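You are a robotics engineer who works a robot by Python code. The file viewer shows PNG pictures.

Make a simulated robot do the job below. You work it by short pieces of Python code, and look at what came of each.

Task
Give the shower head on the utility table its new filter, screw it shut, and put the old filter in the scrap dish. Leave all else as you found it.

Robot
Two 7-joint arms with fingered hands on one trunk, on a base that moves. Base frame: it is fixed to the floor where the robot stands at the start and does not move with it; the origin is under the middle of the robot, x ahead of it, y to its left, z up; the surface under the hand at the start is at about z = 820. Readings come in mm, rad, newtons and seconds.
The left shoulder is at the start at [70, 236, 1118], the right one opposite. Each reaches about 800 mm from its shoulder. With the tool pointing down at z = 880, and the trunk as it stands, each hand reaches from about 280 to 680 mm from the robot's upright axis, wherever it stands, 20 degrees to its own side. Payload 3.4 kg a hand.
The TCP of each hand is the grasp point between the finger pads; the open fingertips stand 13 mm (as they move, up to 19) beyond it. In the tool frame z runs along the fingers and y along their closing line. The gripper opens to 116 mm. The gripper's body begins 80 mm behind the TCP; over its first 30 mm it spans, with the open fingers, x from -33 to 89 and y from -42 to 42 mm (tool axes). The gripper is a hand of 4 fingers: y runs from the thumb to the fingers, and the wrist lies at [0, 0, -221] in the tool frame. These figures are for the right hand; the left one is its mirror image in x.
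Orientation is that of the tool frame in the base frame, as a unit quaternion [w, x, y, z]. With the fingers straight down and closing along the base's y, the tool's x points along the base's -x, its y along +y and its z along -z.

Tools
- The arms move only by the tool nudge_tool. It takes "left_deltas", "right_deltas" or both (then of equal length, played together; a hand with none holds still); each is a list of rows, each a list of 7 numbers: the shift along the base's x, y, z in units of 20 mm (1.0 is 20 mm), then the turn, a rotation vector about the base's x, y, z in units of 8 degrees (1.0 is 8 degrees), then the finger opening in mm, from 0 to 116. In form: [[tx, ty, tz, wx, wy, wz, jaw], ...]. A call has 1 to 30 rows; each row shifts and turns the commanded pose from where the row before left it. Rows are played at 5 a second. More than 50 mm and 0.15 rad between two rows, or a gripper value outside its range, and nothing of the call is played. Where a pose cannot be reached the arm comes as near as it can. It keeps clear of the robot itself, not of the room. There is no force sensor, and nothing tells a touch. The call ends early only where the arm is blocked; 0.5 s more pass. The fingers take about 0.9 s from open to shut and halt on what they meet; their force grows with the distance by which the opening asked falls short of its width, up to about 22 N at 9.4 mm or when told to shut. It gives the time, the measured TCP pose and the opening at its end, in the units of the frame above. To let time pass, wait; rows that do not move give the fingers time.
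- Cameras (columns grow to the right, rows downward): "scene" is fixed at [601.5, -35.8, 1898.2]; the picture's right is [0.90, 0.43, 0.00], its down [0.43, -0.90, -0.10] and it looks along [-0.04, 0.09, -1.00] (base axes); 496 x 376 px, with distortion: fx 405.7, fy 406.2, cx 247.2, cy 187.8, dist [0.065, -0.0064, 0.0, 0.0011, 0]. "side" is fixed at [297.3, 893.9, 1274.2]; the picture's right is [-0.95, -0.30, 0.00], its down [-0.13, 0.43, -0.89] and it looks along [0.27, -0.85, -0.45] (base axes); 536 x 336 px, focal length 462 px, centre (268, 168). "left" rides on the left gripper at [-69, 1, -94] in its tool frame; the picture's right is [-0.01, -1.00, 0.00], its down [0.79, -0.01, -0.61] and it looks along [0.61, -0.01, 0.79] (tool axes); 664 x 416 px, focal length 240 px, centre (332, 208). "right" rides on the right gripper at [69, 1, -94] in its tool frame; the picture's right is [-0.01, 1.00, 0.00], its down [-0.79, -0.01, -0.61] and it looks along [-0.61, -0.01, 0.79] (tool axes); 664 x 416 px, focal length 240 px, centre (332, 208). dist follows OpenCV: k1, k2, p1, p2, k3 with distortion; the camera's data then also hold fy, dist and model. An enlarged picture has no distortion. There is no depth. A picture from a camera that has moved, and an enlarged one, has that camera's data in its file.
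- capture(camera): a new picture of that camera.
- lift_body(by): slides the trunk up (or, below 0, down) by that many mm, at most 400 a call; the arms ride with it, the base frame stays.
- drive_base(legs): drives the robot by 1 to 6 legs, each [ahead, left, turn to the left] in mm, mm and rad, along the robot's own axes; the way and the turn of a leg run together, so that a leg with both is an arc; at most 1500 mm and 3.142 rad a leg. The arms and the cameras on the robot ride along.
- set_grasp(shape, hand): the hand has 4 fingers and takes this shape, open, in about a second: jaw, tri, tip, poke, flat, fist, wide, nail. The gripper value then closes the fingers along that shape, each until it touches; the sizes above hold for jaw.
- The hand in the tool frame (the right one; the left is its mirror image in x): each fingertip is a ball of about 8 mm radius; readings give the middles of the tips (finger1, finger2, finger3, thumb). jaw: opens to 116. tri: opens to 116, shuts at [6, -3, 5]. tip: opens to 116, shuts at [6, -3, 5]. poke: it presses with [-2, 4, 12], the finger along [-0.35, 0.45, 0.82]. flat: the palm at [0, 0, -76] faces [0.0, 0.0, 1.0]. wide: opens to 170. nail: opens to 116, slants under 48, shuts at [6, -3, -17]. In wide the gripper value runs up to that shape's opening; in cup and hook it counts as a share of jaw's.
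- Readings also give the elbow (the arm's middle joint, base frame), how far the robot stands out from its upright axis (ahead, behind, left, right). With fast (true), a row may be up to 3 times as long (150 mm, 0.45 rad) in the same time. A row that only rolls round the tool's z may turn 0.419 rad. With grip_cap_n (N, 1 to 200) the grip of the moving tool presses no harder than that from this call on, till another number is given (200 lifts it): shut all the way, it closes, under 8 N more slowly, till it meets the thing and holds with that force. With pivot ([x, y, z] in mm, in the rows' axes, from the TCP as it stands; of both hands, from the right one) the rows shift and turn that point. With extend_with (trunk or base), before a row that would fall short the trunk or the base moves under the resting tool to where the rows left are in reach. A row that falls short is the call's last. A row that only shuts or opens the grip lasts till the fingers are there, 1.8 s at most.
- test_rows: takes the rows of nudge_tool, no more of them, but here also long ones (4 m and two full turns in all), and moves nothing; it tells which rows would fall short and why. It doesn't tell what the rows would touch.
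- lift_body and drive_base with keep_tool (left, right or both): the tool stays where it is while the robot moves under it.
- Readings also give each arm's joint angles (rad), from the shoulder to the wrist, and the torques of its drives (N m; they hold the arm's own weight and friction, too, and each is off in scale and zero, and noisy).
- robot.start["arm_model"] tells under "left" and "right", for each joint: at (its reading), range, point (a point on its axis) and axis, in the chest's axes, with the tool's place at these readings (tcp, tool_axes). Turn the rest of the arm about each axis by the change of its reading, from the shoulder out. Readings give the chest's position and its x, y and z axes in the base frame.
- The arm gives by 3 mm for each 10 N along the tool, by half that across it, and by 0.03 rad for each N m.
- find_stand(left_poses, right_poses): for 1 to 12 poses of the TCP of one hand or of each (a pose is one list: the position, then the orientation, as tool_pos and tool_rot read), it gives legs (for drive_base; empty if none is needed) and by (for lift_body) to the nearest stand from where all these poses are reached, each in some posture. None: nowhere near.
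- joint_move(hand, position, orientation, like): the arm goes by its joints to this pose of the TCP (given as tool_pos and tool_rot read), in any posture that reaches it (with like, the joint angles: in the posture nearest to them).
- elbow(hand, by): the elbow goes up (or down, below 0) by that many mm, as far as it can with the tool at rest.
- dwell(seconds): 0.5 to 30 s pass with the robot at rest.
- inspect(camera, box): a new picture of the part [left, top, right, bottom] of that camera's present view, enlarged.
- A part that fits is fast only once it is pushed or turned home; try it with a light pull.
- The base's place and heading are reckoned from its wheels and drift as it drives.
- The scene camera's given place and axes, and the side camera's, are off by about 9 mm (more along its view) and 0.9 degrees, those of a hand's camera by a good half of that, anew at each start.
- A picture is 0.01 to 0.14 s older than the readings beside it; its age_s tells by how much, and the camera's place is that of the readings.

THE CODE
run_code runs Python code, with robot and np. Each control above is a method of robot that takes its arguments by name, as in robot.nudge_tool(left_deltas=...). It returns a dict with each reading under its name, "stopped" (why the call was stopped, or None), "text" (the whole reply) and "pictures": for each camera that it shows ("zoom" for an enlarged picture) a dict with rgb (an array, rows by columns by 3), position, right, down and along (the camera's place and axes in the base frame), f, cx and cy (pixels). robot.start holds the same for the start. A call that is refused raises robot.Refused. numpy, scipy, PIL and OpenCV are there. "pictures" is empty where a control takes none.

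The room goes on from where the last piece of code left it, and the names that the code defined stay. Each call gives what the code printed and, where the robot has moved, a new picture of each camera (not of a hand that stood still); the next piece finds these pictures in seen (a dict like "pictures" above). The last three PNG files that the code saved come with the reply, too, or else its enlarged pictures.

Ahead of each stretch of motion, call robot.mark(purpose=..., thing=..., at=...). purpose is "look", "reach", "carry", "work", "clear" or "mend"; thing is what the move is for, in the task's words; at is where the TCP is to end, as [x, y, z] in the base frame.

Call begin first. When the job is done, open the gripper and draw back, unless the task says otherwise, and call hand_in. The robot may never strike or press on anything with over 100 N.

Request:
begin()

```text
The code runs in /workdir/runs/start0.
time: 0.0
left_tool_pos: [440.5, 326.8, 1092.5]
left_tool_rot: [0.0, -0.001, 1.0, -0.001]
left_grip_width: 115.9
left_shape: jaw
left_fingertips: [[-19.0, 65.7, 5.0], [19.5, 66.0, 5.2], [19.1, -65.9, 5.2], [-19.1, -66.6, 5.4]]
left_joint angles: [-0.405, 2.203, 0.684, 1.695, 2.166, -1.663, 2.063]
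left_joint torques: [8.45, 5.17, 5.59, -2.62, 0.0, 0.04, -0.02]
left_elbow: [157.7, 445.2, 1270.2]
right_tool_pos: [560.9, -98.2, 992.3]
right_tool_rot: [-0.001, 0.0, 1.0, -0.001]
right_grip_width: 115.8
right_shape: jaw
right_fingertips: [[19.3, 66.3, 4.4], [-18.8, 66.6, 5.2], [-18.9, -66.7, 5.4], [19.1, -66.2, 5.1]]
right_joint angles: [1.576, 0.307, -1.246, 1.15, -1.705, 1.869, 2.395]
right_joint torques: [22.24, -0.06, 7.91, 2.14, -0.21, -0.1, -0.13]
right_elbow: [340.3, -291.9, 1127.8]
trunk travel left (down, up): [-625.0, 315.0]
robot x, y, heading: [-1.2, -0.2, 0.0]
stands out: [611.0, 263.0, 523.0, 367.0]
chest position: [4.1, 1.0, 1118.8]
chest axes: [[1.0, 0.0, -0.003], [0.0, 1.0, -0.0009], [0.003, 0.0009, 1.0]]
at 0 s; pictures: scene, right, left, side
```

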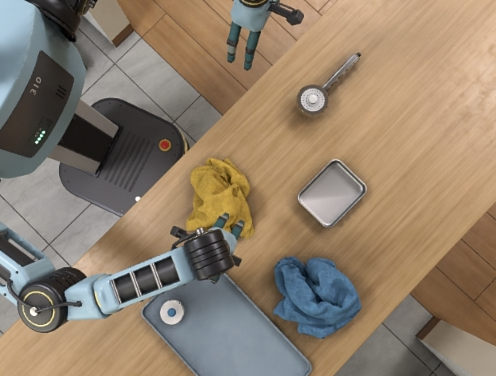

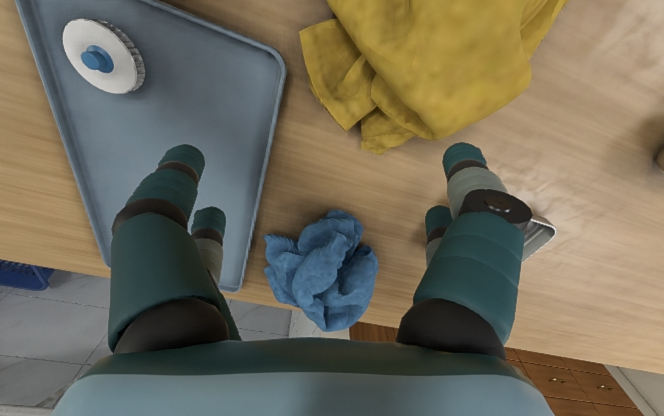

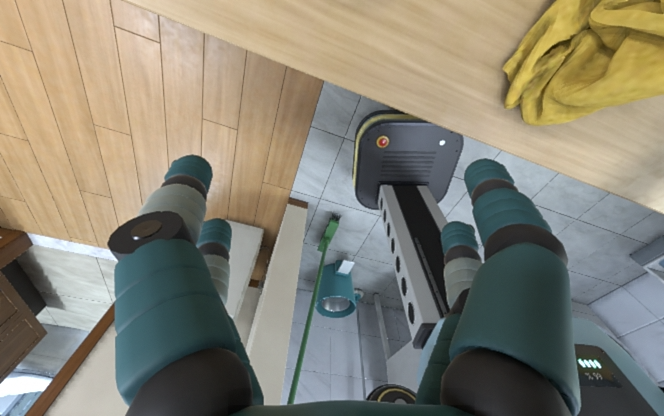

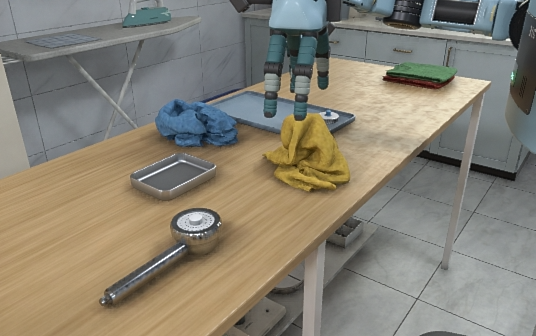

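```python
from PIL import Image
print(robot.start.keys())
print(robot.start['arm_model'])
def save(p,name,scale=1):
    im=Image.fromarray(p['rgb'])
    if scale!=1: im=im.resize((int(im.width*scale),int(im.height*scale)),Image.LANCZOS)
    im.save(name)
r=robot.inspect(camera='scene',box=[285,45,375,125]); z1=r['pictures']['zoom']; save(z1,'z1.png')
r=robot.inspect(camera='side',box=[90,195,240,315]); z2=r['pictures']['zoom']; save(z2,'z2.png')
r=robot.inspect(camera='right',box=[50,5,160,105]); z3=r['pictures']['zoom']; save(z3,'z3.png')
for z in (z1,z2,z3): print({k:(v if k!='rgb' else v.shape) for k,v in z.items()})
print(r['text'])
```

```text
dict_keys(['stopped', 'text', 'time', 'left_tool_pos', 'left_tool_rot', 'left_grip_width', 'left_shape', 'left_fingertips', 'left_joint angles', 'left_joint torques', 'left_elbow', 'right_tool_pos', 'right_tool_rot', 'right_grip_width', 'right_shape', 'right_fingertips', 'right_joint angles', 'right_joint torques', 'right_elbow', 'trunk travel left (down, up)', 'robot x, y, heading', 'stands out', 'chest position', 'chest axes', 'pictures', 'arm_model'])
{'left': {'at': [-0.40544, 2.20261, 0.68365, 1.69402, 2.16508, -1.66347, 2.06263], 'range': [[-1.15192, 2.96706], [-0.40143, 2.56563], [-2.56563, 2.56563], [0.03491, 2.51327], [-2.86234, 2.86234], [-2.00713, 2.00713], [-3.00197, 3.00197]], 'point': [[66.7, 168.2, 0.4], [66.7, 235.1, 0.5], [85.7, 301.3, 45.1], [156.1, 445.0, 154.0], [251.2, 421.0, 179.5], [432.3, 324.1, 199.5], [432.6, 324.2, 144.5]], 'axis': [[0.0, -1.0, -0.0009], [0.9201, 0.0003, -0.3917], [-0.2313, -0.8065, -0.5441], [0.336, 0.4586, -0.8227], [-0.8776, 0.4695, -0.0968], [-0.4714, -0.8819, -0.0035], [-0.0053, -0.0011, 1.0]], 'slides': [False, False, False, False, False, False, False], 'tcp': [433.5, 324.4, -21.9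], 'tool_axes': [[-1.0, -0.001, -0.0053], [-0.001, 1.0, 0.0011], [0.0053, 0.0011, -1.0]]}, 'right': {'at': [1.57656, 0.30665, -1.24582, 1.14982, -1.70466, 1.86925, 2.39529], 'range': [[-1.15192, 2.96706], [-0.40143, 2.56563], [-2.56563, 2.56563], [0.03491, 2.51327], [-2.86234, 2.86234], [-2.00713, 2.00713], [-3.00197, 3.00197]], 'point': [[66.7, -170.2, 0.1], [66.7, -237.1, 0.1], [144.9, -261.8, 0.7], [335.5, -293.7, 11.5], [420.1, -244.1, 36.9], [553.9, -99.5, 98.3], [554.1, -99.4, 43.3]], 'axis': [[0.0, -1.0, -0.0009], [0.0087, 0.0009, -1.0], [0.9533, -0.3019, 0.008], [-0.1046, -0.3052, 0.9465], [0.6481, 0.701, 0.2977], [-0.7336, 0.6795, -0.0029], [0.0047, 0.0008, -1.0]], 'slides': [False, False, False, False, False, False, False], 'tcp': [554.9, -99.3, -123.1], 'tool_axes': [[-1.0, 0.0007, -0.0047], [0.0007, 1.0, 0.0008], [0.0047, 0.0008, -1.0]]}}
{'position': array([ 601.5,  -35.8, 1898.2]), 'right': array([0.9041, 0.4274, 0.    ]), 'down': array([ 0.4253, -0.8996, -0.0988]), 'along': array([-0.0422,  0.0893, -0.9951]), 'f': 1921.4, 'cx': -140.7, 'cy': 669.7, 'age_s': 0.028, 'rgb': (375, 496, 3)}
{'position': array([ 297.3,  893.9, 1274.2]), 'right': array([-0.9537, -0.3009,  0.    ]), 'down': array([-0.1349,  0.4274, -0.894 ]), 'along': array([ 0.269 , -0.8525, -0.4481]), 'f': 1292.4, 'cx': 556.4, 'cy': -75.6, 'age_s': 0.05, 'rgb': (336, 536, 3)}
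{'position': array([ 492.1,  -96.8, 1085.3]), 'right': array([ 8.3e-03,  1.0e+00, -2.0e-04]), 'down': array([ 0.7958, -0.0065,  0.6056]), 'along': array([ 0.6056, -0.0052, -0.7958]), 'f': 996.5, 'cx': 1276.3, 'cy': 844.5, 'age_s': 0.042, 'rgb': (416, 664, 3)}
4.16 times; it has an f, cx and cy of its own
at 0 s; pictures: z1.png, z2.png, z3.png
```

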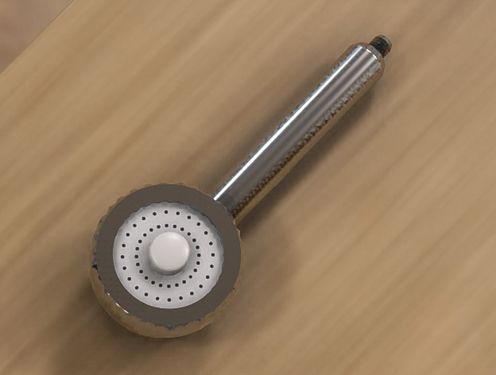

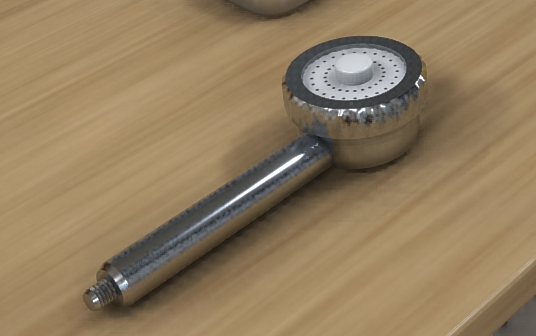

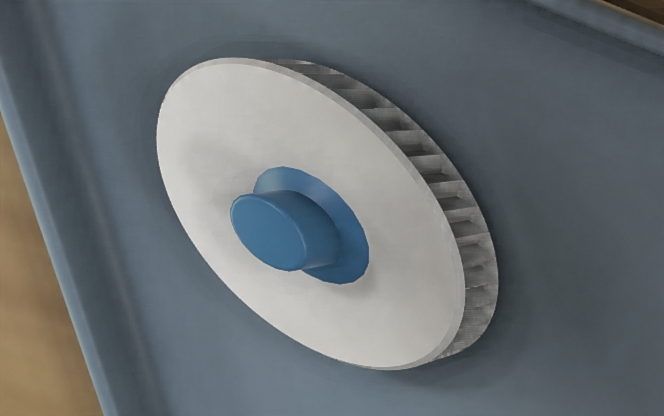

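```python
r=robot.inspect(camera='scene',box=[290,80,340,122]); z4=r['pictures']['zoom']; save(z4,'z1.png',2)
r=robot.inspect(camera='side',box=[155,200,240,260]); z5=r['pictures']['zoom']; save(z5,'z2.png',2)
r=robot.inspect(camera='scene',box=[140,280,220,345]); z6=r['pictures']['zoom']; save(z6,'z3.png',2)
for z in (z4,z5,z6): print({k:(v if k!='rgb' else v.shape) for k,v in z.items()})
for c,z in robot.start['pictures'].items(): print(c,{k:(v if k!='rgb' else v.shape) for k,v in z.items()})
```

```text
{'position': array([ 601.5,  -35.8, 1898.2]), 'right': array([0.9041, 0.4274, 0.    ]), 'down': array([ 0.4253, -0.8996, -0.0988]), 'along': array([-0.0422,  0.0893, -0.9951]), 'f': 3643.4, 'cx': -357.3, 'cy': 961.9, 'age_s': 0.028, 'rgb': (375, 496, 3)}
{'position': array([ 297.3,  893.9, 1274.2]), 'right': array([-0.9537, -0.3009,  0.    ]), 'down': array([-0.1349,  0.4274, -0.894 ]), 'along': array([ 0.269 , -0.8525, -0.4481]), 'f': 2584.8, 'cx': 662.8, 'cy': -179.2, 'age_s': 0.05, 'rgb': (336, 536, 3)}
{'position': array([ 601.5,  -35.8, 1898.2]), 'right': array([0.9041, 0.4274, 0.    ]), 'down': array([ 0.4253, -0.8996, -0.0988]), 'along': array([-0.0422,  0.0893, -0.9951]), 'f': 2375.2, 'cx': 638.7, 'cy': -535.4, 'age_s': 0.028, 'rgb': (375, 496, 3)}
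scene {'position': array([ 601.5,  -35.8, 1898.2]), 'right': array([0.9041, 0.4274, 0.    ]), 'down': array([ 0.4253, -0.8996, -0.0988]), 'along': array([-0.0422,  0.0893, -0.9951]), 'f': 405.7, 'cx': 247.2, 'cy': 187.8, 'fy': 406.2, 'dist': array([ 0.065 , -0.0064,  0.    ,  0.0011,  0.    ]), 'model': 'radial', 'age_s': 0.028, 'rgb': (376, 496, 3)}
right {'position': array([ 492.1,  -96.8, 1085.3]), 'right': array([ 8.3e-03,  1.0e+00, -2.0e-04]), 'down': array([ 0.7958, -0.0065,  0.6056]), 'along': array([ 0.6056, -0.0052, -0.7958]), 'f': 239.5, 'cx': 332.0, 'cy': 208.0, 'age_s': 0.042, 'rgb': (416, 664, 3)}
left {'position': array([ 508.5,  326.5, 1187.6]), 'right': array([ 1.070e-02, -9.999e-01,  6.000e-04]), 'down': array([-0.7935, -0.008 ,  0.6085]), 'along': array([-0.6085, -0.007 , -0.7935]), 'f': 239.5, 'cx': 332.0, 'cy': 208.0, 'age_s': 0.053, 'rgb': (416, 664, 3)}
side {'position': array([ 297.3,  893.9, 1274.2]), 'right': array([-0.9537, -0.3009,  0.    ]), 'down': array([-0.1349,  0.4274, -0.894 ]), 'along': array([ 0.269 , -0.8525, -0.4481]), 'f': 461.6, 'cx': 268.0, 'cy': 168.0, 'age_s': 0.05, 'rgb': (336, 536, 3)}
at 0 s; pictures: z1.png, z2.png, z3.png
```

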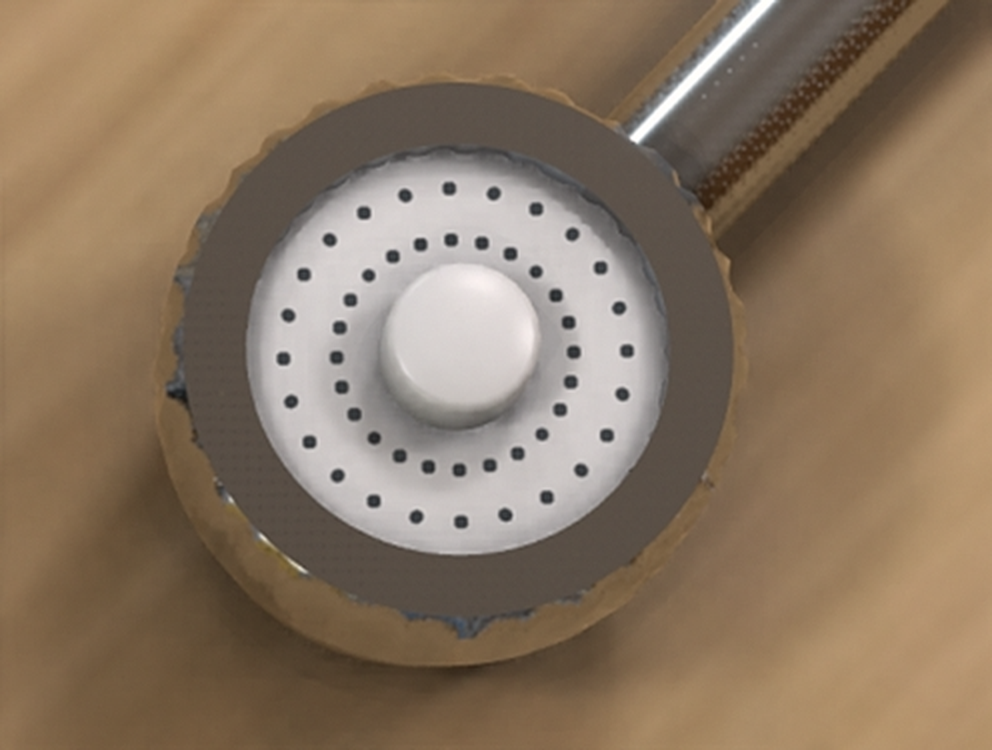

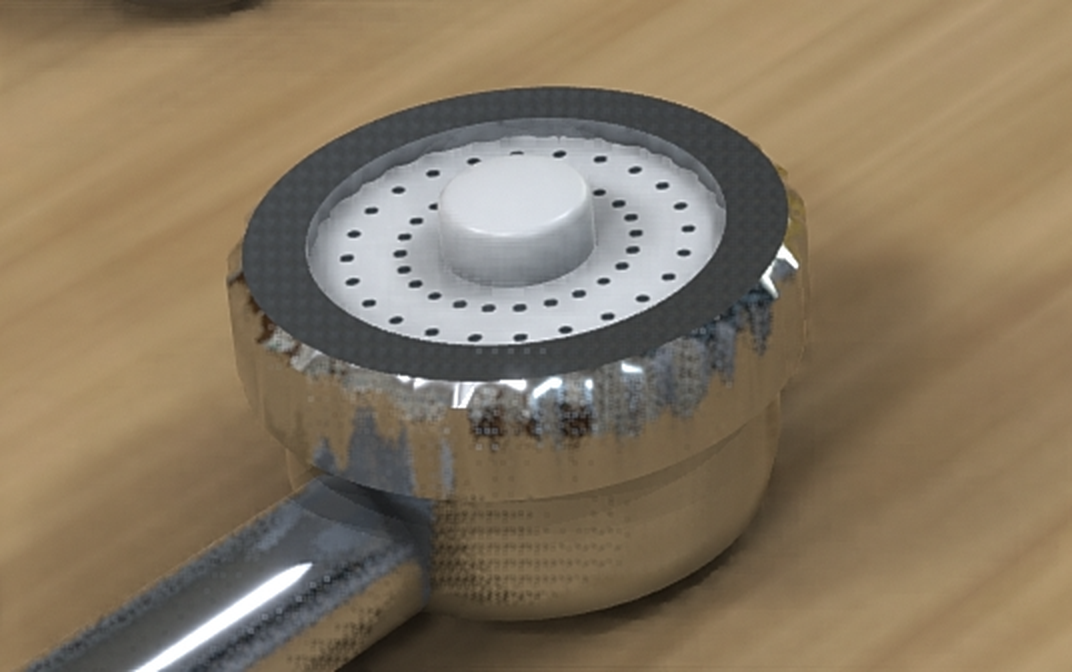

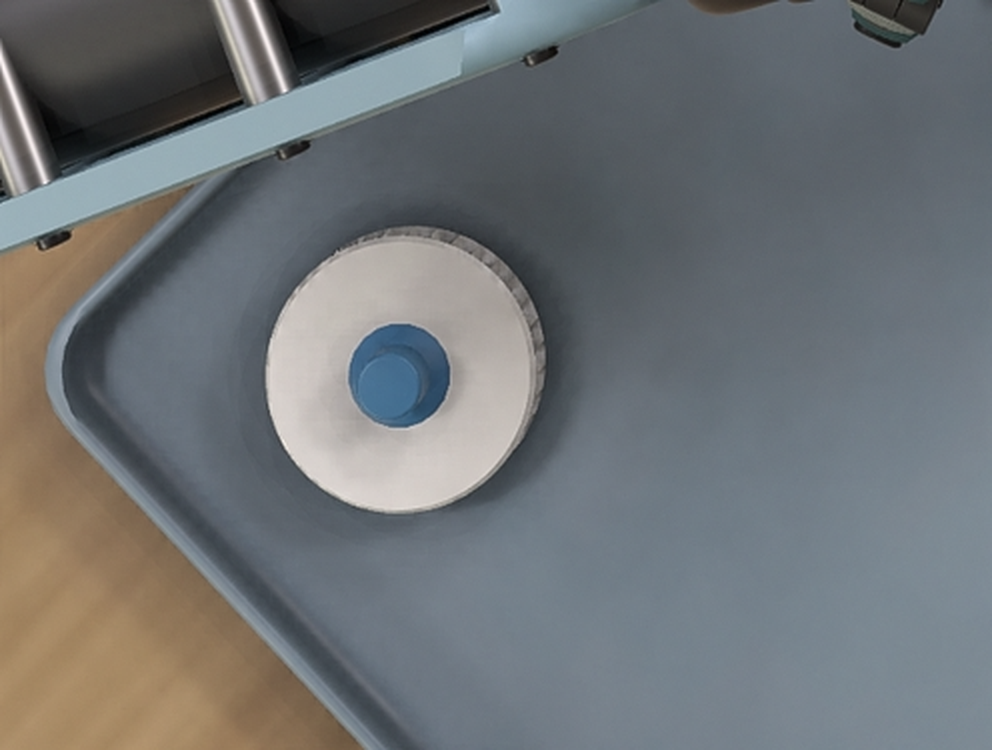

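```python
import cv2
from scipy.spatial.transform import Rotation as Rot
np.set_printoptions(precision=1,suppress=True,linewidth=150)
def ray(p,u,v):
    if 'dist' in p:
        K=np.array([[p['f'],0,p['cx']],[0,p.get('fy',p['f']),p['cy']],[0,0,1]])
        x,y=cv2.undistortPoints(np.array([[[u,v]]],float),K,np.array(p['dist']))[0,0]
    else: x,y=(u-p['cx'])/p['f'],(v-p['cy'])/p['f']
    d=np.array(p['along'])+x*np.array(p['right'])+y*np.array(p['down'])
    return np.array(p['position'],float),d/np.linalg.norm(d)
def onz(p,u,v,z):
    o,d=ray(p,u,v); return o+d*(z-o[2])/d[2]
def tri(*obs):
    A=np.zeros((3,3));b=np.zeros(3);rs=[ray(*o) for o in obs]
    for o,d in rs:
        M=np.eye(3)-np.outer(d,d);A+=M;b+=M@o
    X=np.linalg.solve(A,b)
    return X,[round(float(np.linalg.norm(np.cross(X-o,d))),1) for o,d in rs]
def proj(p,X):
    X=np.atleast_2d(np.array(X,float))-p['position']
    x=X@p['right']/(X@p['along']); y=X@p['down']/(X@p['along'])
    if 'dist' in p:
        k1,k2,p1,p2,k3=p['dist'];r2=x*x+y*y;s=1+k1*r2+k2*r2*r2
        x,y=x*s+2*p1*x*y+p2*(r2+2*x*x),y*s+p1*(r2+2*y*y)+2*p2*x*y
    return np.c_[p['cx']+p['f']*x,p['cy']+p.get('fy',p['f'])*y]
print('knob top',tri((z4,462/2,337/2),(z5,516/2,194/2)))
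print('ring top',tri((z4,459/2,350/2),(z5,516/2,230/2)))
print('handle tip',tri((z1,386,41),(z2,92,299)))
print('new knob top',tri((z6,388/2,384/2),(z3,268,232)))
print('new disc top',tri((z6,400/2,375/2),(z3,311,222)))
S=robot.start['pictures']
for z in (870,880):
    a=onz(z4,185/2,350/2,z);b=onz(z4,734/2,350/2,z);print(z,'ring flat dia',np.linalg.norm(a-b),(a+b)/2, 'outer',np.linalg.norm(onz(z4,160/2,370/2,z-5)-onz(z4,748/2,350/2,z-5)),'knob',np.linalg.norm(onz(z4,384/2,337/2,z)-onz(z4,540/2,337/2,z)))
a=onz(z6,265/2,375/2,835);b=onz(z6,536/2,375/2,835);print('filter dia',np.linalg.norm(a-b))
a=onz(z6,355/2,384/2,848);b=onz(z6,421/2,384/2,848);print('filter knob dia',np.linalg.norm(a-b))
r=robot.inspect(camera='scene',box=[290,150,380,235]); z7=r['pictures']['zoom']; save(z7,'z1.png',2)
r=robot.inspect(camera='side',box=[120,140,230,210]); z8=r['pictures']['zoom']; save(z8,'z2.png',2)
r=robot.inspect(camera='side',box=[290,90,375,145]); z9=r['pictures']['zoom']; save(z9,'z3.png',2)
```

```text
knob top (array([605.1, 333.6, 872.2]), [8.9, 8.9])
ring top (array([605.5, 333.9, 866.1]), [9.0, 9.0])
handle tip (array([665.2, 510.6, 834.8]), [11.3, 11.3])
new knob top (array([ 516.2, -311.7,  837. ]), [1.2, 1.2])
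new disc top (array([ 516.2, -312.6,  823.3]), [1.8, 1.8])
870 ring flat dia 79.55643115911683 [613.8 336.4 870. ] outer 85.70988241380009 knob 22.61029178601636
880 ring flat dia 78.78268644836876 [613.6 332.7 880. ] outer 84.88032489914849 knob 22.390390095819704
filter dia 59.1660827093182
filter knob dia 14.230665717001964
at 0 s; pictures: z1.png, z2.png, z3.png
```

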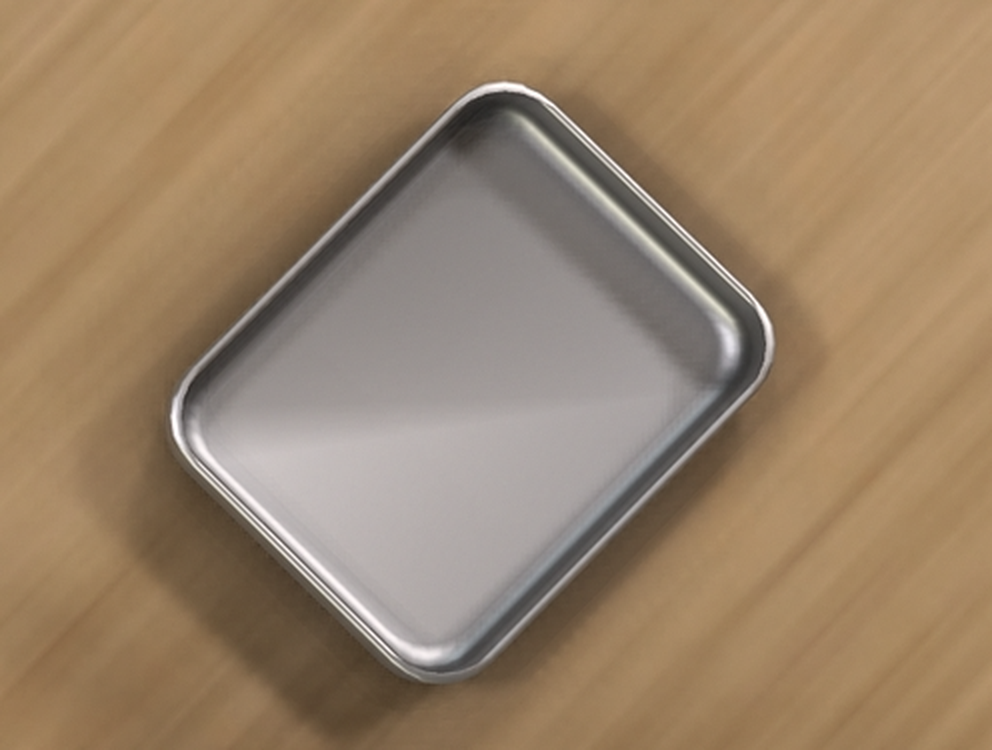

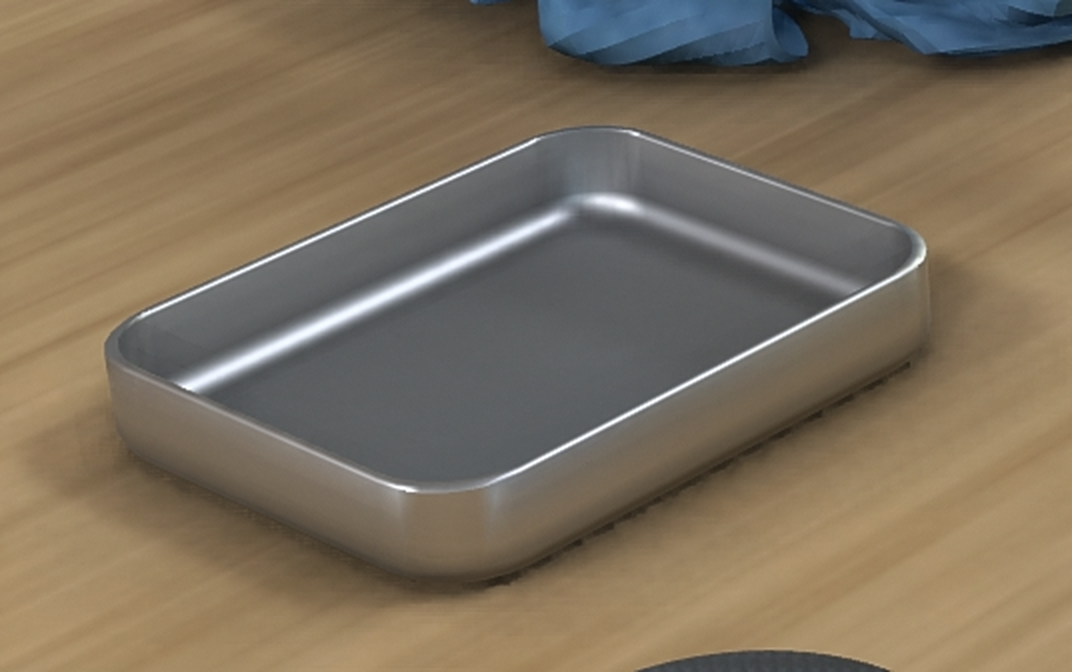

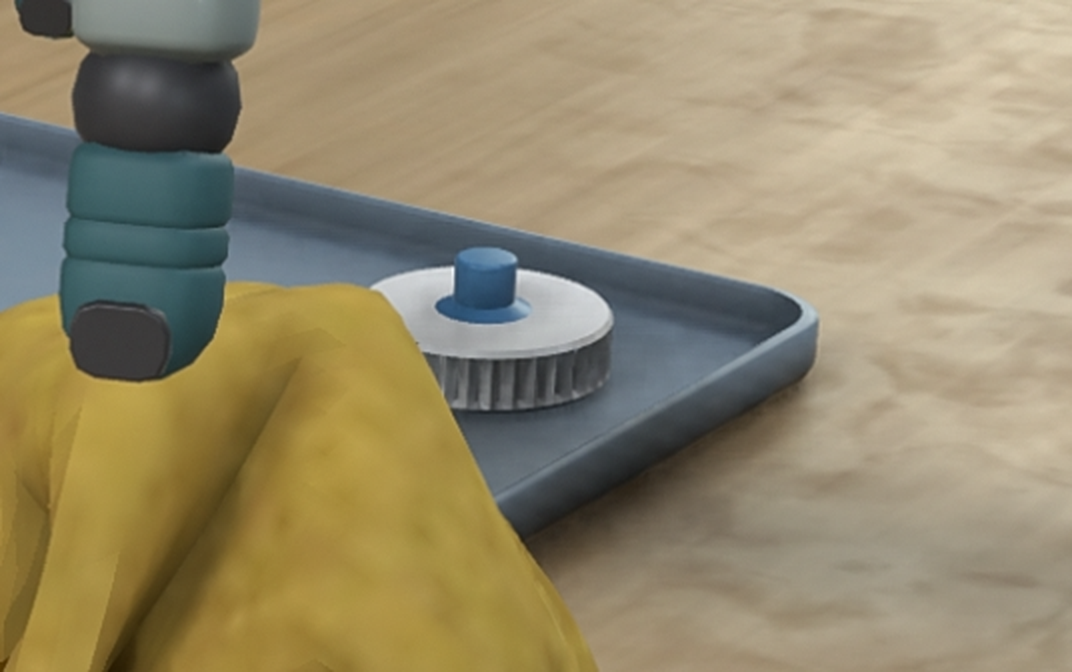

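```python
sc=S['scene'];sd=S['side']
save(sc,'z1.png',2.5); save(sd,'z2.png',2.5); save(S['left'],'z3.png',2)
for uv in [(329,0),(222,116),(140,200),(60,280)]: print('edge',onz(sc,*uv,820))
for uv in [(496,205),(335,376)]: print('far edge',onz(sc,*uv,820))
print('dish',tri((z7,472/2,382/2),(z8,516/2,308/2)),onz(z7,472/2,382/2,842))
for uv in [(502,82),(775,345),(437,685),(170,415)]: print(onz(z7,uv[0]/2,uv[1]/2,842))
print('filter',tri((z6,388/2,384/2),(z3,268,232),(z9,485/2,258/2)))
```

```text
edge [537.3 626.2 820. ]
edge [410.4 208.4 820. ]
edge [312.5 -90.  820. ]
edge [ 221.7 -360.4  820. ]
far edge [1158.9  296.5  820. ]
far edge [ 958.  -274.1  820. ]
dish (array([754.8, 137.2, 835.3]), [9.7, 9.7]) [762.7 140.4 842. ]
[734.1 226.  842. ]
[839.1 188.7 842. ]
[789.8  54.8 842. ]
[686.2  93.4 842. ]
filter (array([ 511.9, -311.2,  840.7]), [5.9, 3.4, 9.2])
at 0 s; pictures: z1.png, z2.png, z3.png
```

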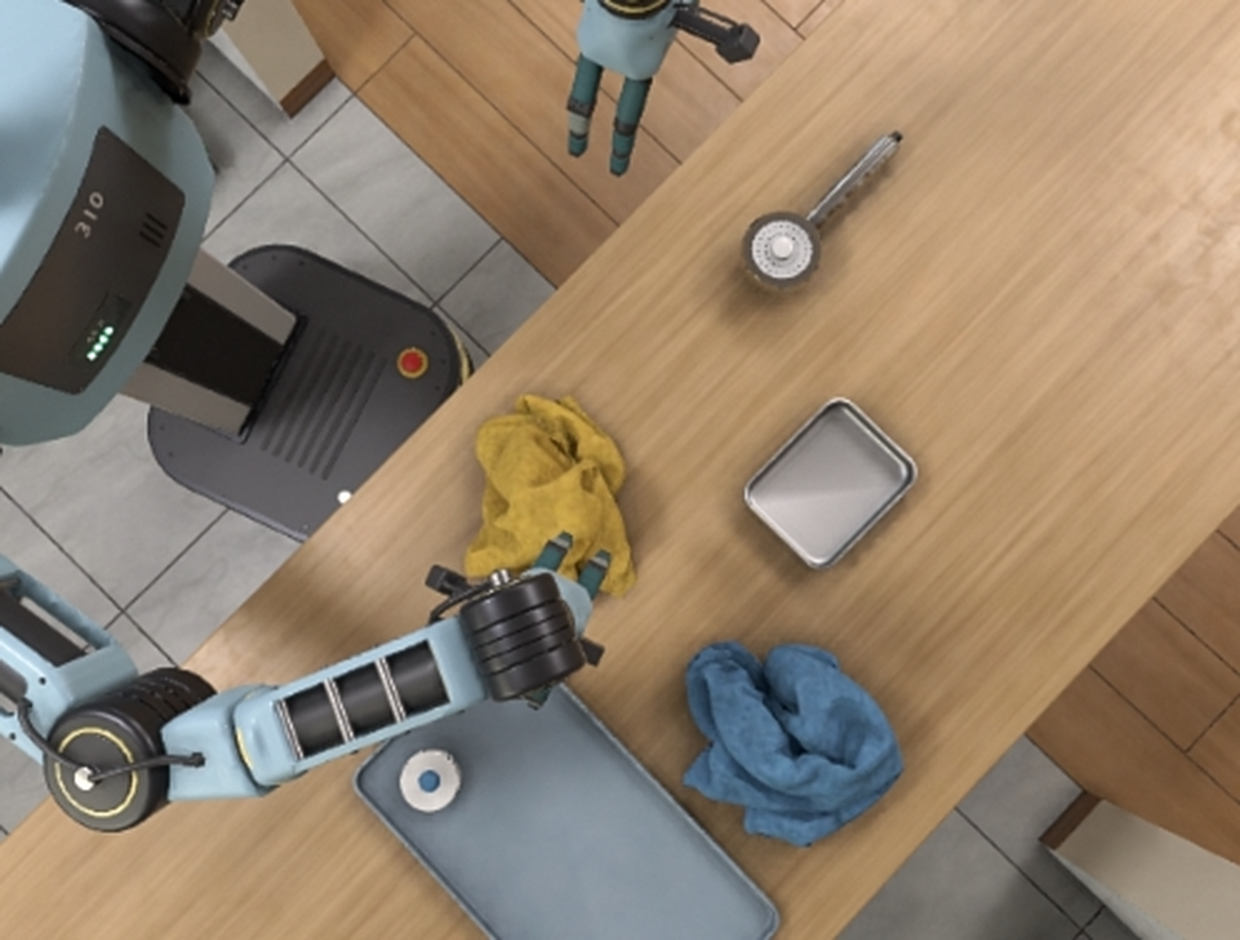

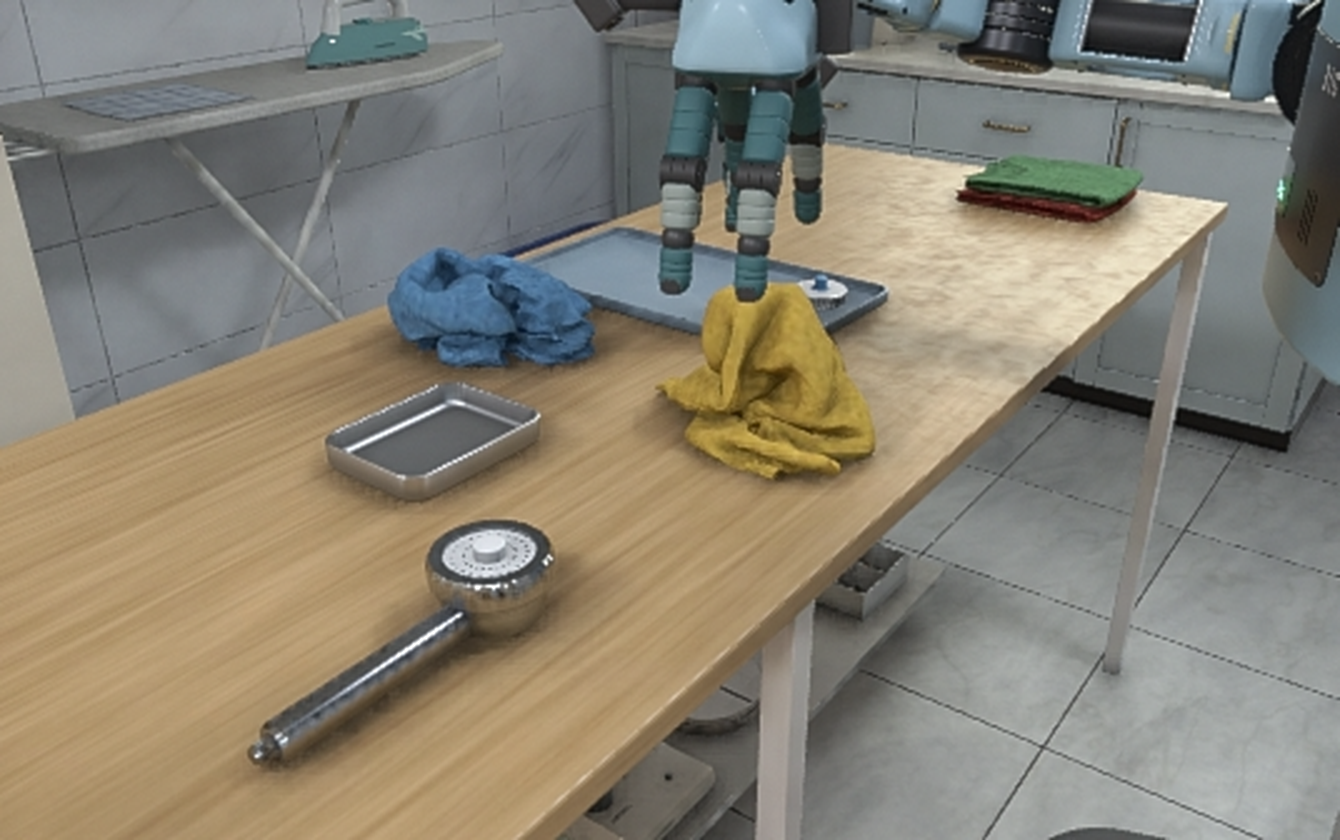

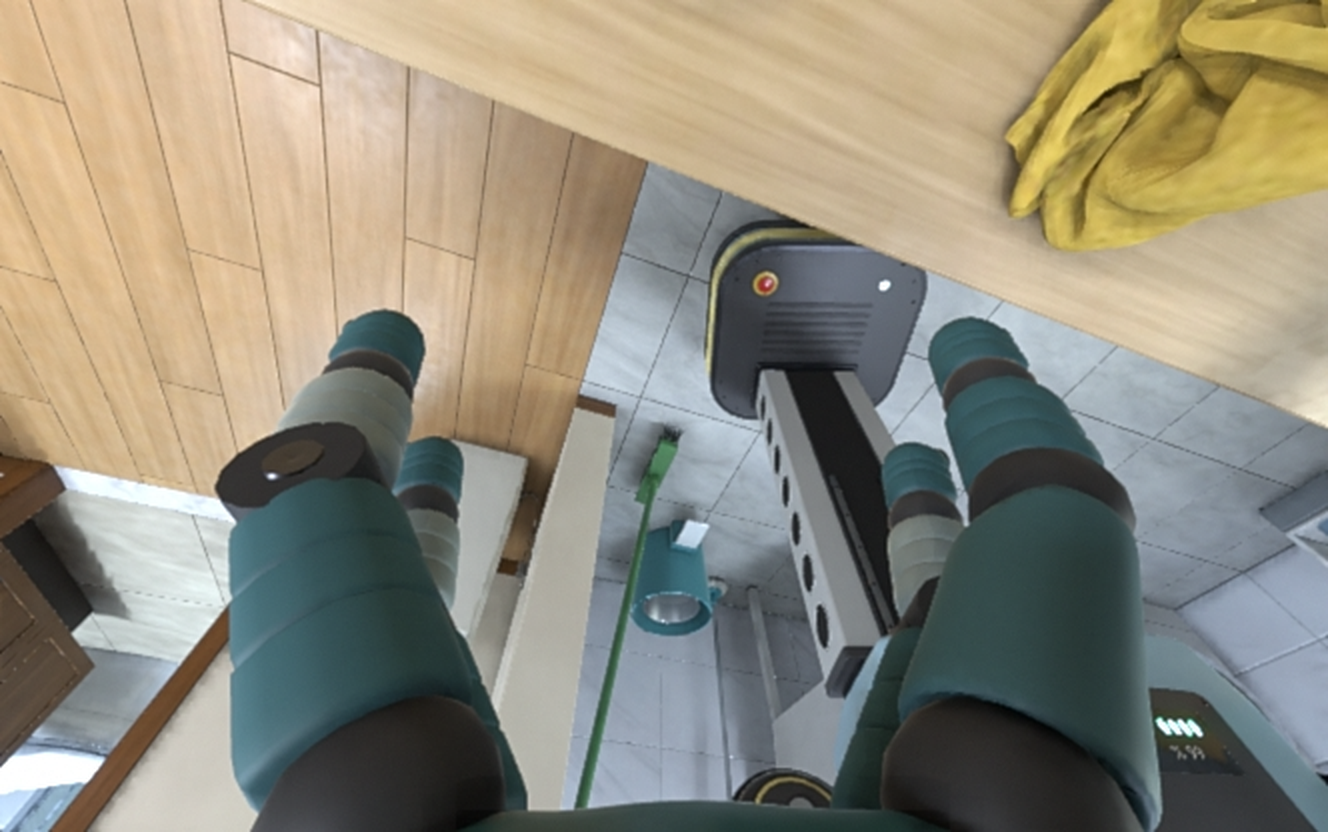

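```python
th=np.radians(-17.7); U=np.array([np.cos(th),np.sin(th),0]); V=np.array([-np.sin(th),np.cos(th),0])
uv=lambda X:np.array([X@U,X@V,X[2]])
L0=S['left']
print('wall end',uv(onz(L0,616/2,415/2,0)),uv(onz(L0,577/2,405/2,0)), uv(onz(sc,335/2.5,72/2.5,0)),uv(onz(sc,290/2.5,116/2.5,0)))
print('mop',uv(onz(L0,672/2,432/2,0)))
for z in (150,250):
  print('base',z,[onz(sc,a/2.5,b/2.5,z) for a,b in [(465,370),(430,310),(270,245),(150,440),(300,540)]])
for z in (500,600,700):
  o,d=ray(sd,785/2.5,700/2.5); 
  for uu in (335,350,370): print(uv(o+d*(uu-o@U)/(d@U)),end=' ')
  break
print()
print('far leg foot',uv(onz(sd,1112/2.5,670/2.5,0)))
H=np.array([610,334,868.]);F=np.array([516,-312,845.]);D=np.array([758,138,825.])
print(uv(H),uv(F),uv(D))
AM=robot.start['arm_model']
def fk(side,q):
    m=AM[side];Rr=np.eye(3);t=np.zeros(3);pts=[];axs=[]
    for i in range(7):
        a=np.array(m['axis'][i]);a=a/np.linalg.norm(a);p=np.array(m['point'][i])
        pts.append(Rr@p+t);axs.append(Rr@a)
        Ri=Rot.from_rotvec(a*(q[i]-m['at'][i])).as_matrix()
        t=Rr@(p-Ri@p)+t;Rr=Rr@Ri
    return Rr@np.array(m['tcp'])+t,Rr@np.array(m['tool_axes']).T,np.array(pts),np.array(axs)
for s in ('left','right'):
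    p,Rm,pts,_=fk(s,AM[s]['at']);print(np.linalg.norm(pts[3]-pts[1]),np.linalg.norm(pts[5]-pts[3]),np.linalg.norm(pts[5]-pts[1]))
q=list(AM['right']['at'])
for e in (0.035,0.3,0.5,0.8,1.15,1.5,2,2.5):
    q[3]=e;pts=fk('right',q)[2];print(e,np.linalg.norm(pts[5]-pts[1]))
print(robot.find_stand(right_poses=[[610,334,862,0,0,1,0],[516,-312,845,0,0,1,0],[745,130,850,0,0,1,0]],left_poses=[[652,458,845,0,0.5774,0.8165,0]])['text'])
```

```text
wall end [-522.5  322.2    0. ] [-522.7  445.7    0. ] [-469.2  476.7    0. ] [-470.9  355.     0. ]
mop [-532.6  134.1    0. ]
base 150 [array([211.3, 164.5, 150. ]), array([109.2, 233.9, 150. ]), array([-193.5,  217.3,  150. ]), array([-220.8, -176.4,  150. ]), array([  87.2, -220.9,  150. ])]
base 250 [array([233.6, 153.1, 250. ]), array([137.4, 218.5, 250. ]), array([-148. ,  202.9,  250. ]), array([-173.7, -168.4,  250. ]), array([ 116.6, -210.3,  250. ])]
[335.  332.9 694.7] [350.  304.7 667.9] [370.  267.  632.1] 
far leg foot [ 302.3 -789.1    0. ]
[479.6 503.6 868. ] [ 586.4 -140.3  845. ] [680.2 361.9 825. ]
274.97748998781697 304.91556208235755 425.6587365484233
274.93082766397805 304.8711859130016 515.6945219798248
0.035 577.8576705271613
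0.3 579.0656387290979
0.5 573.2680829812332
0.8 553.8960040991481
1.15 515.6707093632888
1.5 461.76147239420175
2 360.95969683373573
2.5 238.16590703512293
legs: [[150.0, 300.0, 0.0]]
by: 0.0
at 0 s; pictures: scene, side
```

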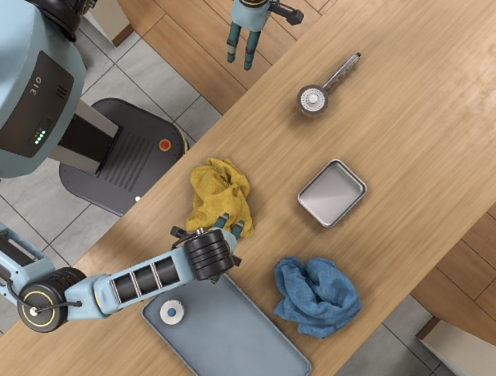

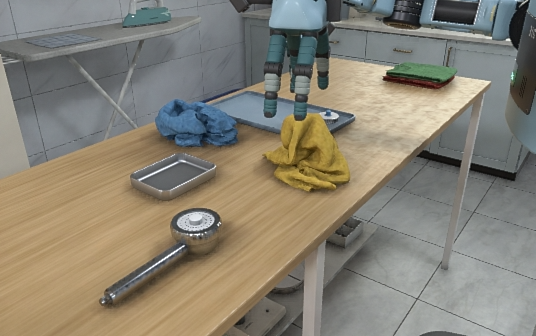

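```python
r=robot.inspect(camera='side',box=[210,0,380,125]); za=r['pictures']['zoom']; save(za,'z1.png',2)
r=robot.inspect(camera='scene',box=[160,205,260,295]); zb=r['pictures']['zoom']; save(zb,'z2.png',2)
r=robot.inspect(camera='scene',box=[215,0,315,75]); zc=r['pictures']['zoom']; save(zc,'z3.png',2)
def q2R(q): return Rot.from_quat([q[1],q[2],q[3],q[0]])
def R2q(Rr):
    q=Rr.as_quat();return [float(q[3]),float(q[0]),float(q[1]),float(q[2])]
DOWN=q2R([0,0,1,0])
def ori(yaw,tilt=0,tiltx=0):
    # yaw CCW from above in deg; tilt about tool y
    return Rot.from_euler('z',yaw,degrees=True)*DOWN*Rot.from_euler('y',tilt,degrees=True)*Rot.from_euler('x',tiltx,degrees=True)
def row(p0,R0,p1,R1,j):
    return list((np.array(p1)-p0)/20)+list(np.degrees((R1*R0.inv()).as_rotvec())/8)+[j]
st=robot.start
B=np.array([120,285,0.])
hd=np.array([0.32,0.947,0])
for tilt in (0,10,20):
    Rl=ori(71.3,tilt); 
    pl=np.array([610,334,842.])+hd*135-B
    t=robot.test_rows(left_deltas=[row(np.array(st['left_tool_pos']),q2R(st['left_tool_rot']),pl,Rl,60)])
    print(tilt,Rl.apply([0,0,1]),t['text'])
print(t.keys())
```

```text
0 [ 0.  0. -1.] left hand would fall short: row 1 (row 1: joint 2, 7 at its end (1 is at the shoulder); short by 106.0 mm and 0.436 rad; another posture of the arm reaches the last pose; with extend_with the robot looks for a place from which the rows are in reach)
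left fingertips at the last pose, as now bent (base frame): [[475.0, 215.0, 839.0], [463.0, 179.0, 838.0], [588.0, 136.0, 838.0], [600.0, 172.0, 838.0]]
10 [-0.1 -0.2 -1. ] left hand would fall short: row 1 (row 1: joint 2, 7 at its end (1 is at the shoulder); short by 77.0 mm and 0.314 rad; another posture of the arm reaches the last pose; with extend_with the robot looks for a place from which the rows are in reach)
left fingertips at the last pose, as now bent (base frame): [[475.0, 213.0, 835.0], [463.0, 178.0, 842.0], [588.0, 136.0, 842.0], [600.0, 171.0, 835.0]]
20 [-0.1 -0.3 -0.9] left hand would fall short: row 1 (row 1: joint 2, 7 at its end (1 is at the shoulder); short by 35.0 mm and 0.14 rad; another posture of the arm reaches the last pose; with extend_with the robot looks for a place from which the rows are in reach)
left fingertips at the last pose, as now bent (base frame): [[474.0, 212.0, 832.0], [463.0, 178.0, 845.0], [588.0, 136.0, 845.0], [599.0, 169.0, 832.0]]
dict_keys(['stopped', 'text', 'left hand would fall short', 'left fingertips at the last pose, as now bent (base frame)', 'pictures'])
at 0 s; pictures: scene, side, z1.png, z2.png, z3.png
```

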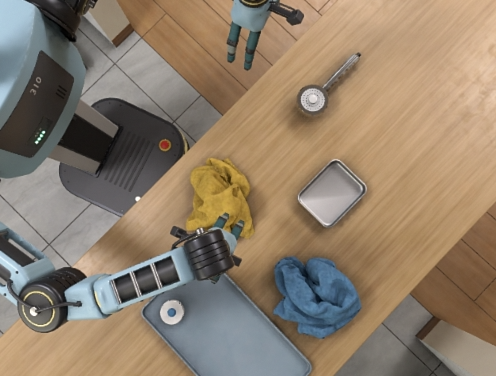

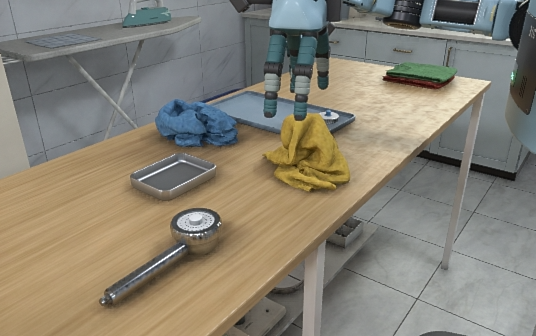

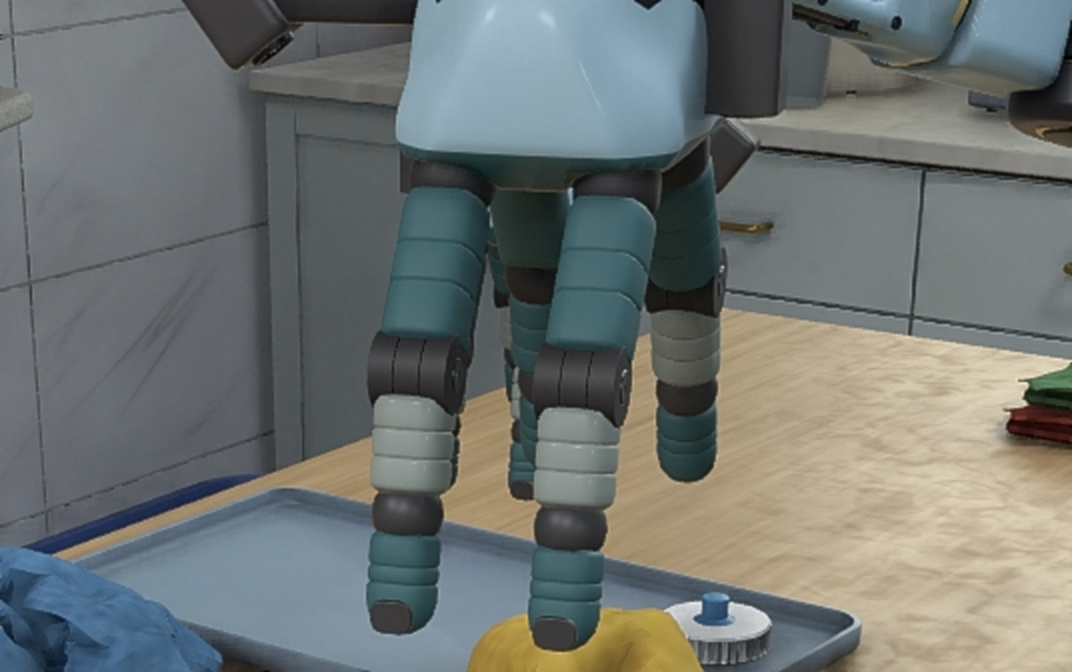

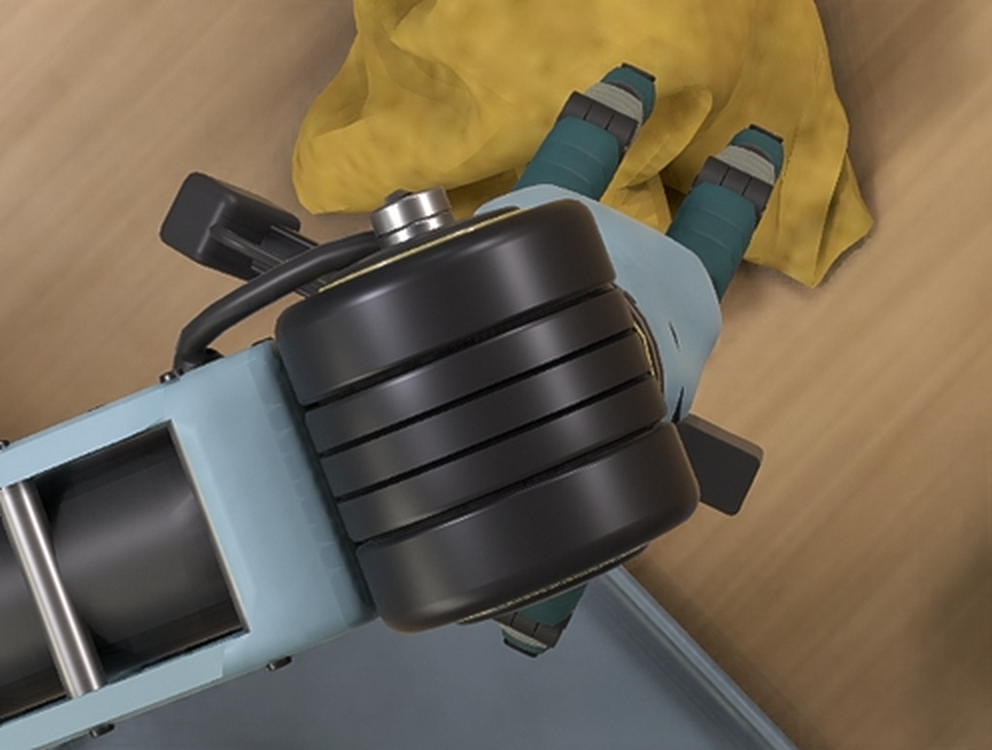

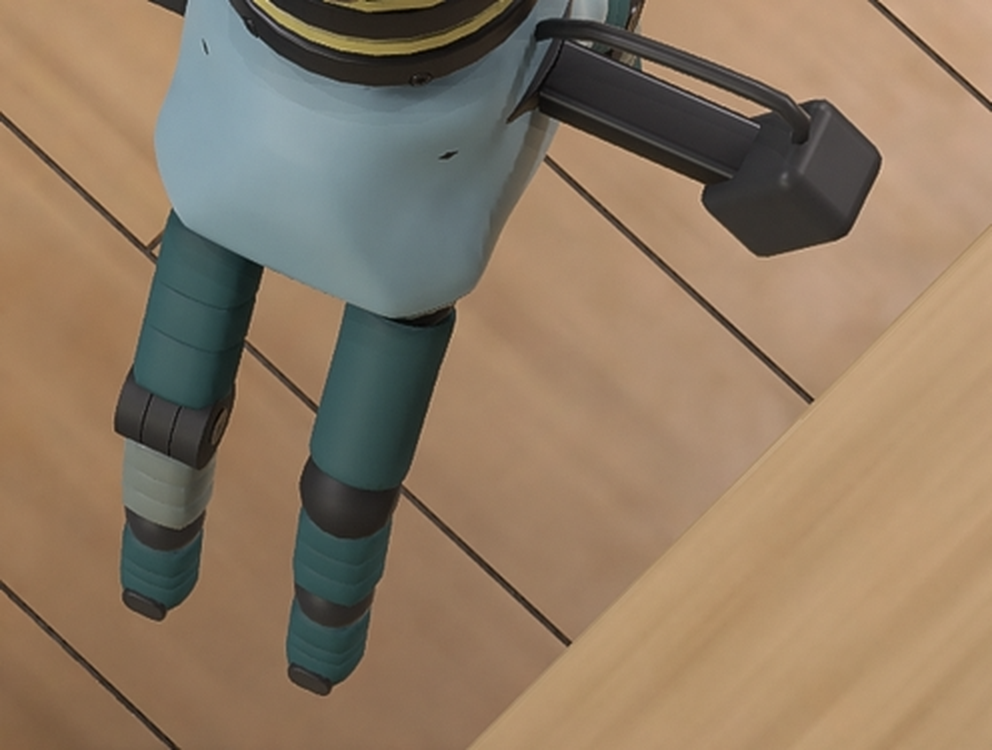

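```python
from scipy.optimize import least_squares
def ik(side,p,Rt,q0,base=(0,0,0),chestz=1118.8,elbz=None,w=0.02):
    # p in base frame; base=(x,y,heading)
    Rb=Rot.from_euler('z',base[2]); c=np.array([base[0],base[1],chestz])+Rb.apply([4.1,1,0])
    pc=Rb.inv().apply(np.array(p)-c); Rc=(Rb.inv()*Rt)
    rng=np.array(AM[side]['range'])
    def res(q):
        pp,Rm,pts,_=fk(side,q)
        r=list(pp-pc)+list(200*(Rot.from_matrix(Rm)*Rc.inv()).as_rotvec())+list(w*(q-np.array(q0)))
        if elbz is not None: r.append(0.05*(pts[3][2]-elbz))
        return r
    s=least_squares(res,np.clip(q0,rng[:,0]+1e-3,rng[:,1]-1e-3),bounds=(rng[:,0],rng[:,1]))
    pp,Rm,pts,_=fk(side,s.x)
    return s.x,np.linalg.norm(res(s.x)[:6]),Rb.apply(pts[3])+c
np.set_printoptions(precision=2,suppress=True,linewidth=170)
H=np.array([610,334,862.])
for base in [(120,285,0),(115,260,0.1)]:
  for tilt in (0,15):
    for ez in (100,50,0,-50,-100):
        q,e,el=ik('left',np.array([610,334,842.])+hd*135,ori(71.3,tilt),AM['left']['at'],base,elbz=ez)
        print(base,tilt,ez,q,round(e,1),el)
for nm,P,yaw in [('head',H,0),('filter',F,0),('dish',[745,125,850],0)]:
    q,e,el=ik('right',P,ori(yaw),AM['right']['at'],(120,285,0),elbz=0);print(nm,q,round(e,1),el)
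```

```text
(120, 285, 0) 0 100 [-1.12  2.57  0.63  1.44  2.42 -0.92  3.  ] 66.9 [ 415.23  655.8  1203.62]
(120, 285, 0) 0 50 [-1.12  2.57  0.63  1.44  2.42 -0.92  3.  ] 66.9 [ 415.34  655.78 1203.36]
(120, 285, 0) 0 0 [-1.12  2.57  0.64  1.44  2.42 -0.93  3.  ] 66.9 [ 415.46  655.75 1203.09]
(120, 285, 0) 0 -50 [-1.12  2.57  0.64  1.43  2.42 -0.93  3.  ] 66.9 [ 415.57  655.72 1202.82]
(120, 285, 0) 0 -100 [-1.12  2.57  0.64  1.43  2.41 -0.93  3.  ] 66.9 [ 415.69  655.69 1202.56]
(120, 285, 0) 15 100 [-1.15  2.57  0.65  1.4   2.55 -0.95  3.  ] 29.2 [ 417.99  655.58 1196.28]
(120, 285, 0) 15 50 [-1.15  2.57  0.65  1.4   2.55 -0.95  3.  ] 29.2 [ 417.99  655.58 1196.28]
(120, 285, 0) 15 0 [-1.15  2.57  0.65  1.4   2.55 -0.95  3.  ] 29.2 [ 417.99  655.58 1196.28]
(120, 285, 0) 15 -50 [-1.15  2.57  0.65  1.4   2.55 -0.95  3.  ] 29.2 [ 417.99  655.58 1196.28]
(120, 285, 0) 15 -100 [-1.15  2.57  0.65  1.4   2.55 -0.95  3.  ] 29.2 [ 417.98  655.58 1196.28]
(115, 260, 0.1) 0 100 [-1.15  2.57  0.73  1.44  2.32 -0.91  3.  ] 71.8 [ 374.95  656.96 1198.08]
(115, 260, 0.1) 0 50 [-1.15  2.57  0.73  1.44  2.32 -0.91  3.  ] 71.8 [ 374.95  656.96 1198.08]
(115, 260, 0.1) 0 0 [-1.15  2.57  0.73  1.44  2.32 -0.91  3.  ] 71.8 [ 374.95  656.96 1198.08]
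(115, 260, 0.1) 0 -50 [-1.15  2.57  0.73  1.44  2.32 -0.91  3.  ] 71.8 [ 374.95  656.96 1198.08]
(115, 260, 0.1) 0 -100 [-1.15  2.57  0.73  1.44  2.32 -0.91  3.  ] 71.8 [ 374.95  656.96 1198.07]
(115, 260, 0.1) 15 100 [-1.15  2.57  0.7   1.43  2.48 -0.9   3.  ] 44.7 [ 374.83  657.39 1197.55]
(115, 260, 0.1) 15 50 [-1.15  2.57  0.7   1.43  2.48 -0.9   3.  ] 44.7 [ 374.83  657.39 1197.55]
(115, 260, 0.1) 15 0 [-1.15  2.57  0.7   1.43  2.48 -0.9   3.  ] 44.7 [ 374.83  657.39 1197.55]
(115, 260, 0.1) 15 -50 [-1.15  2.57  0.7   1.43  2.48 -0.9   3.  ] 44.7 [ 374.83  657.39 1197.54]
(115, 260, 0.1) 15 -100 [-1.15  2.57  0.7   1.43  2.48 -0.9   3.  ] 44.7 [ 374.83  657.39 1197.54]
head [ 1.58  0.03 -1.71  1.2  -1.51  1.45  2.74] 0.0 [ 465.06   68.16 1118.8 ]
filter [ 2.07  1.53 -2.26  1.34 -1.51  1.39  1.37] 0.0 [ 229.02 -223.36 1118.78]
dish [ 1.6   0.22 -1.9   0.7  -1.3   1.39  2.03] 0.0 [ 463.87   16.99 1118.8 ]
at 0 s; pictures: none, as the robot has not moved
```

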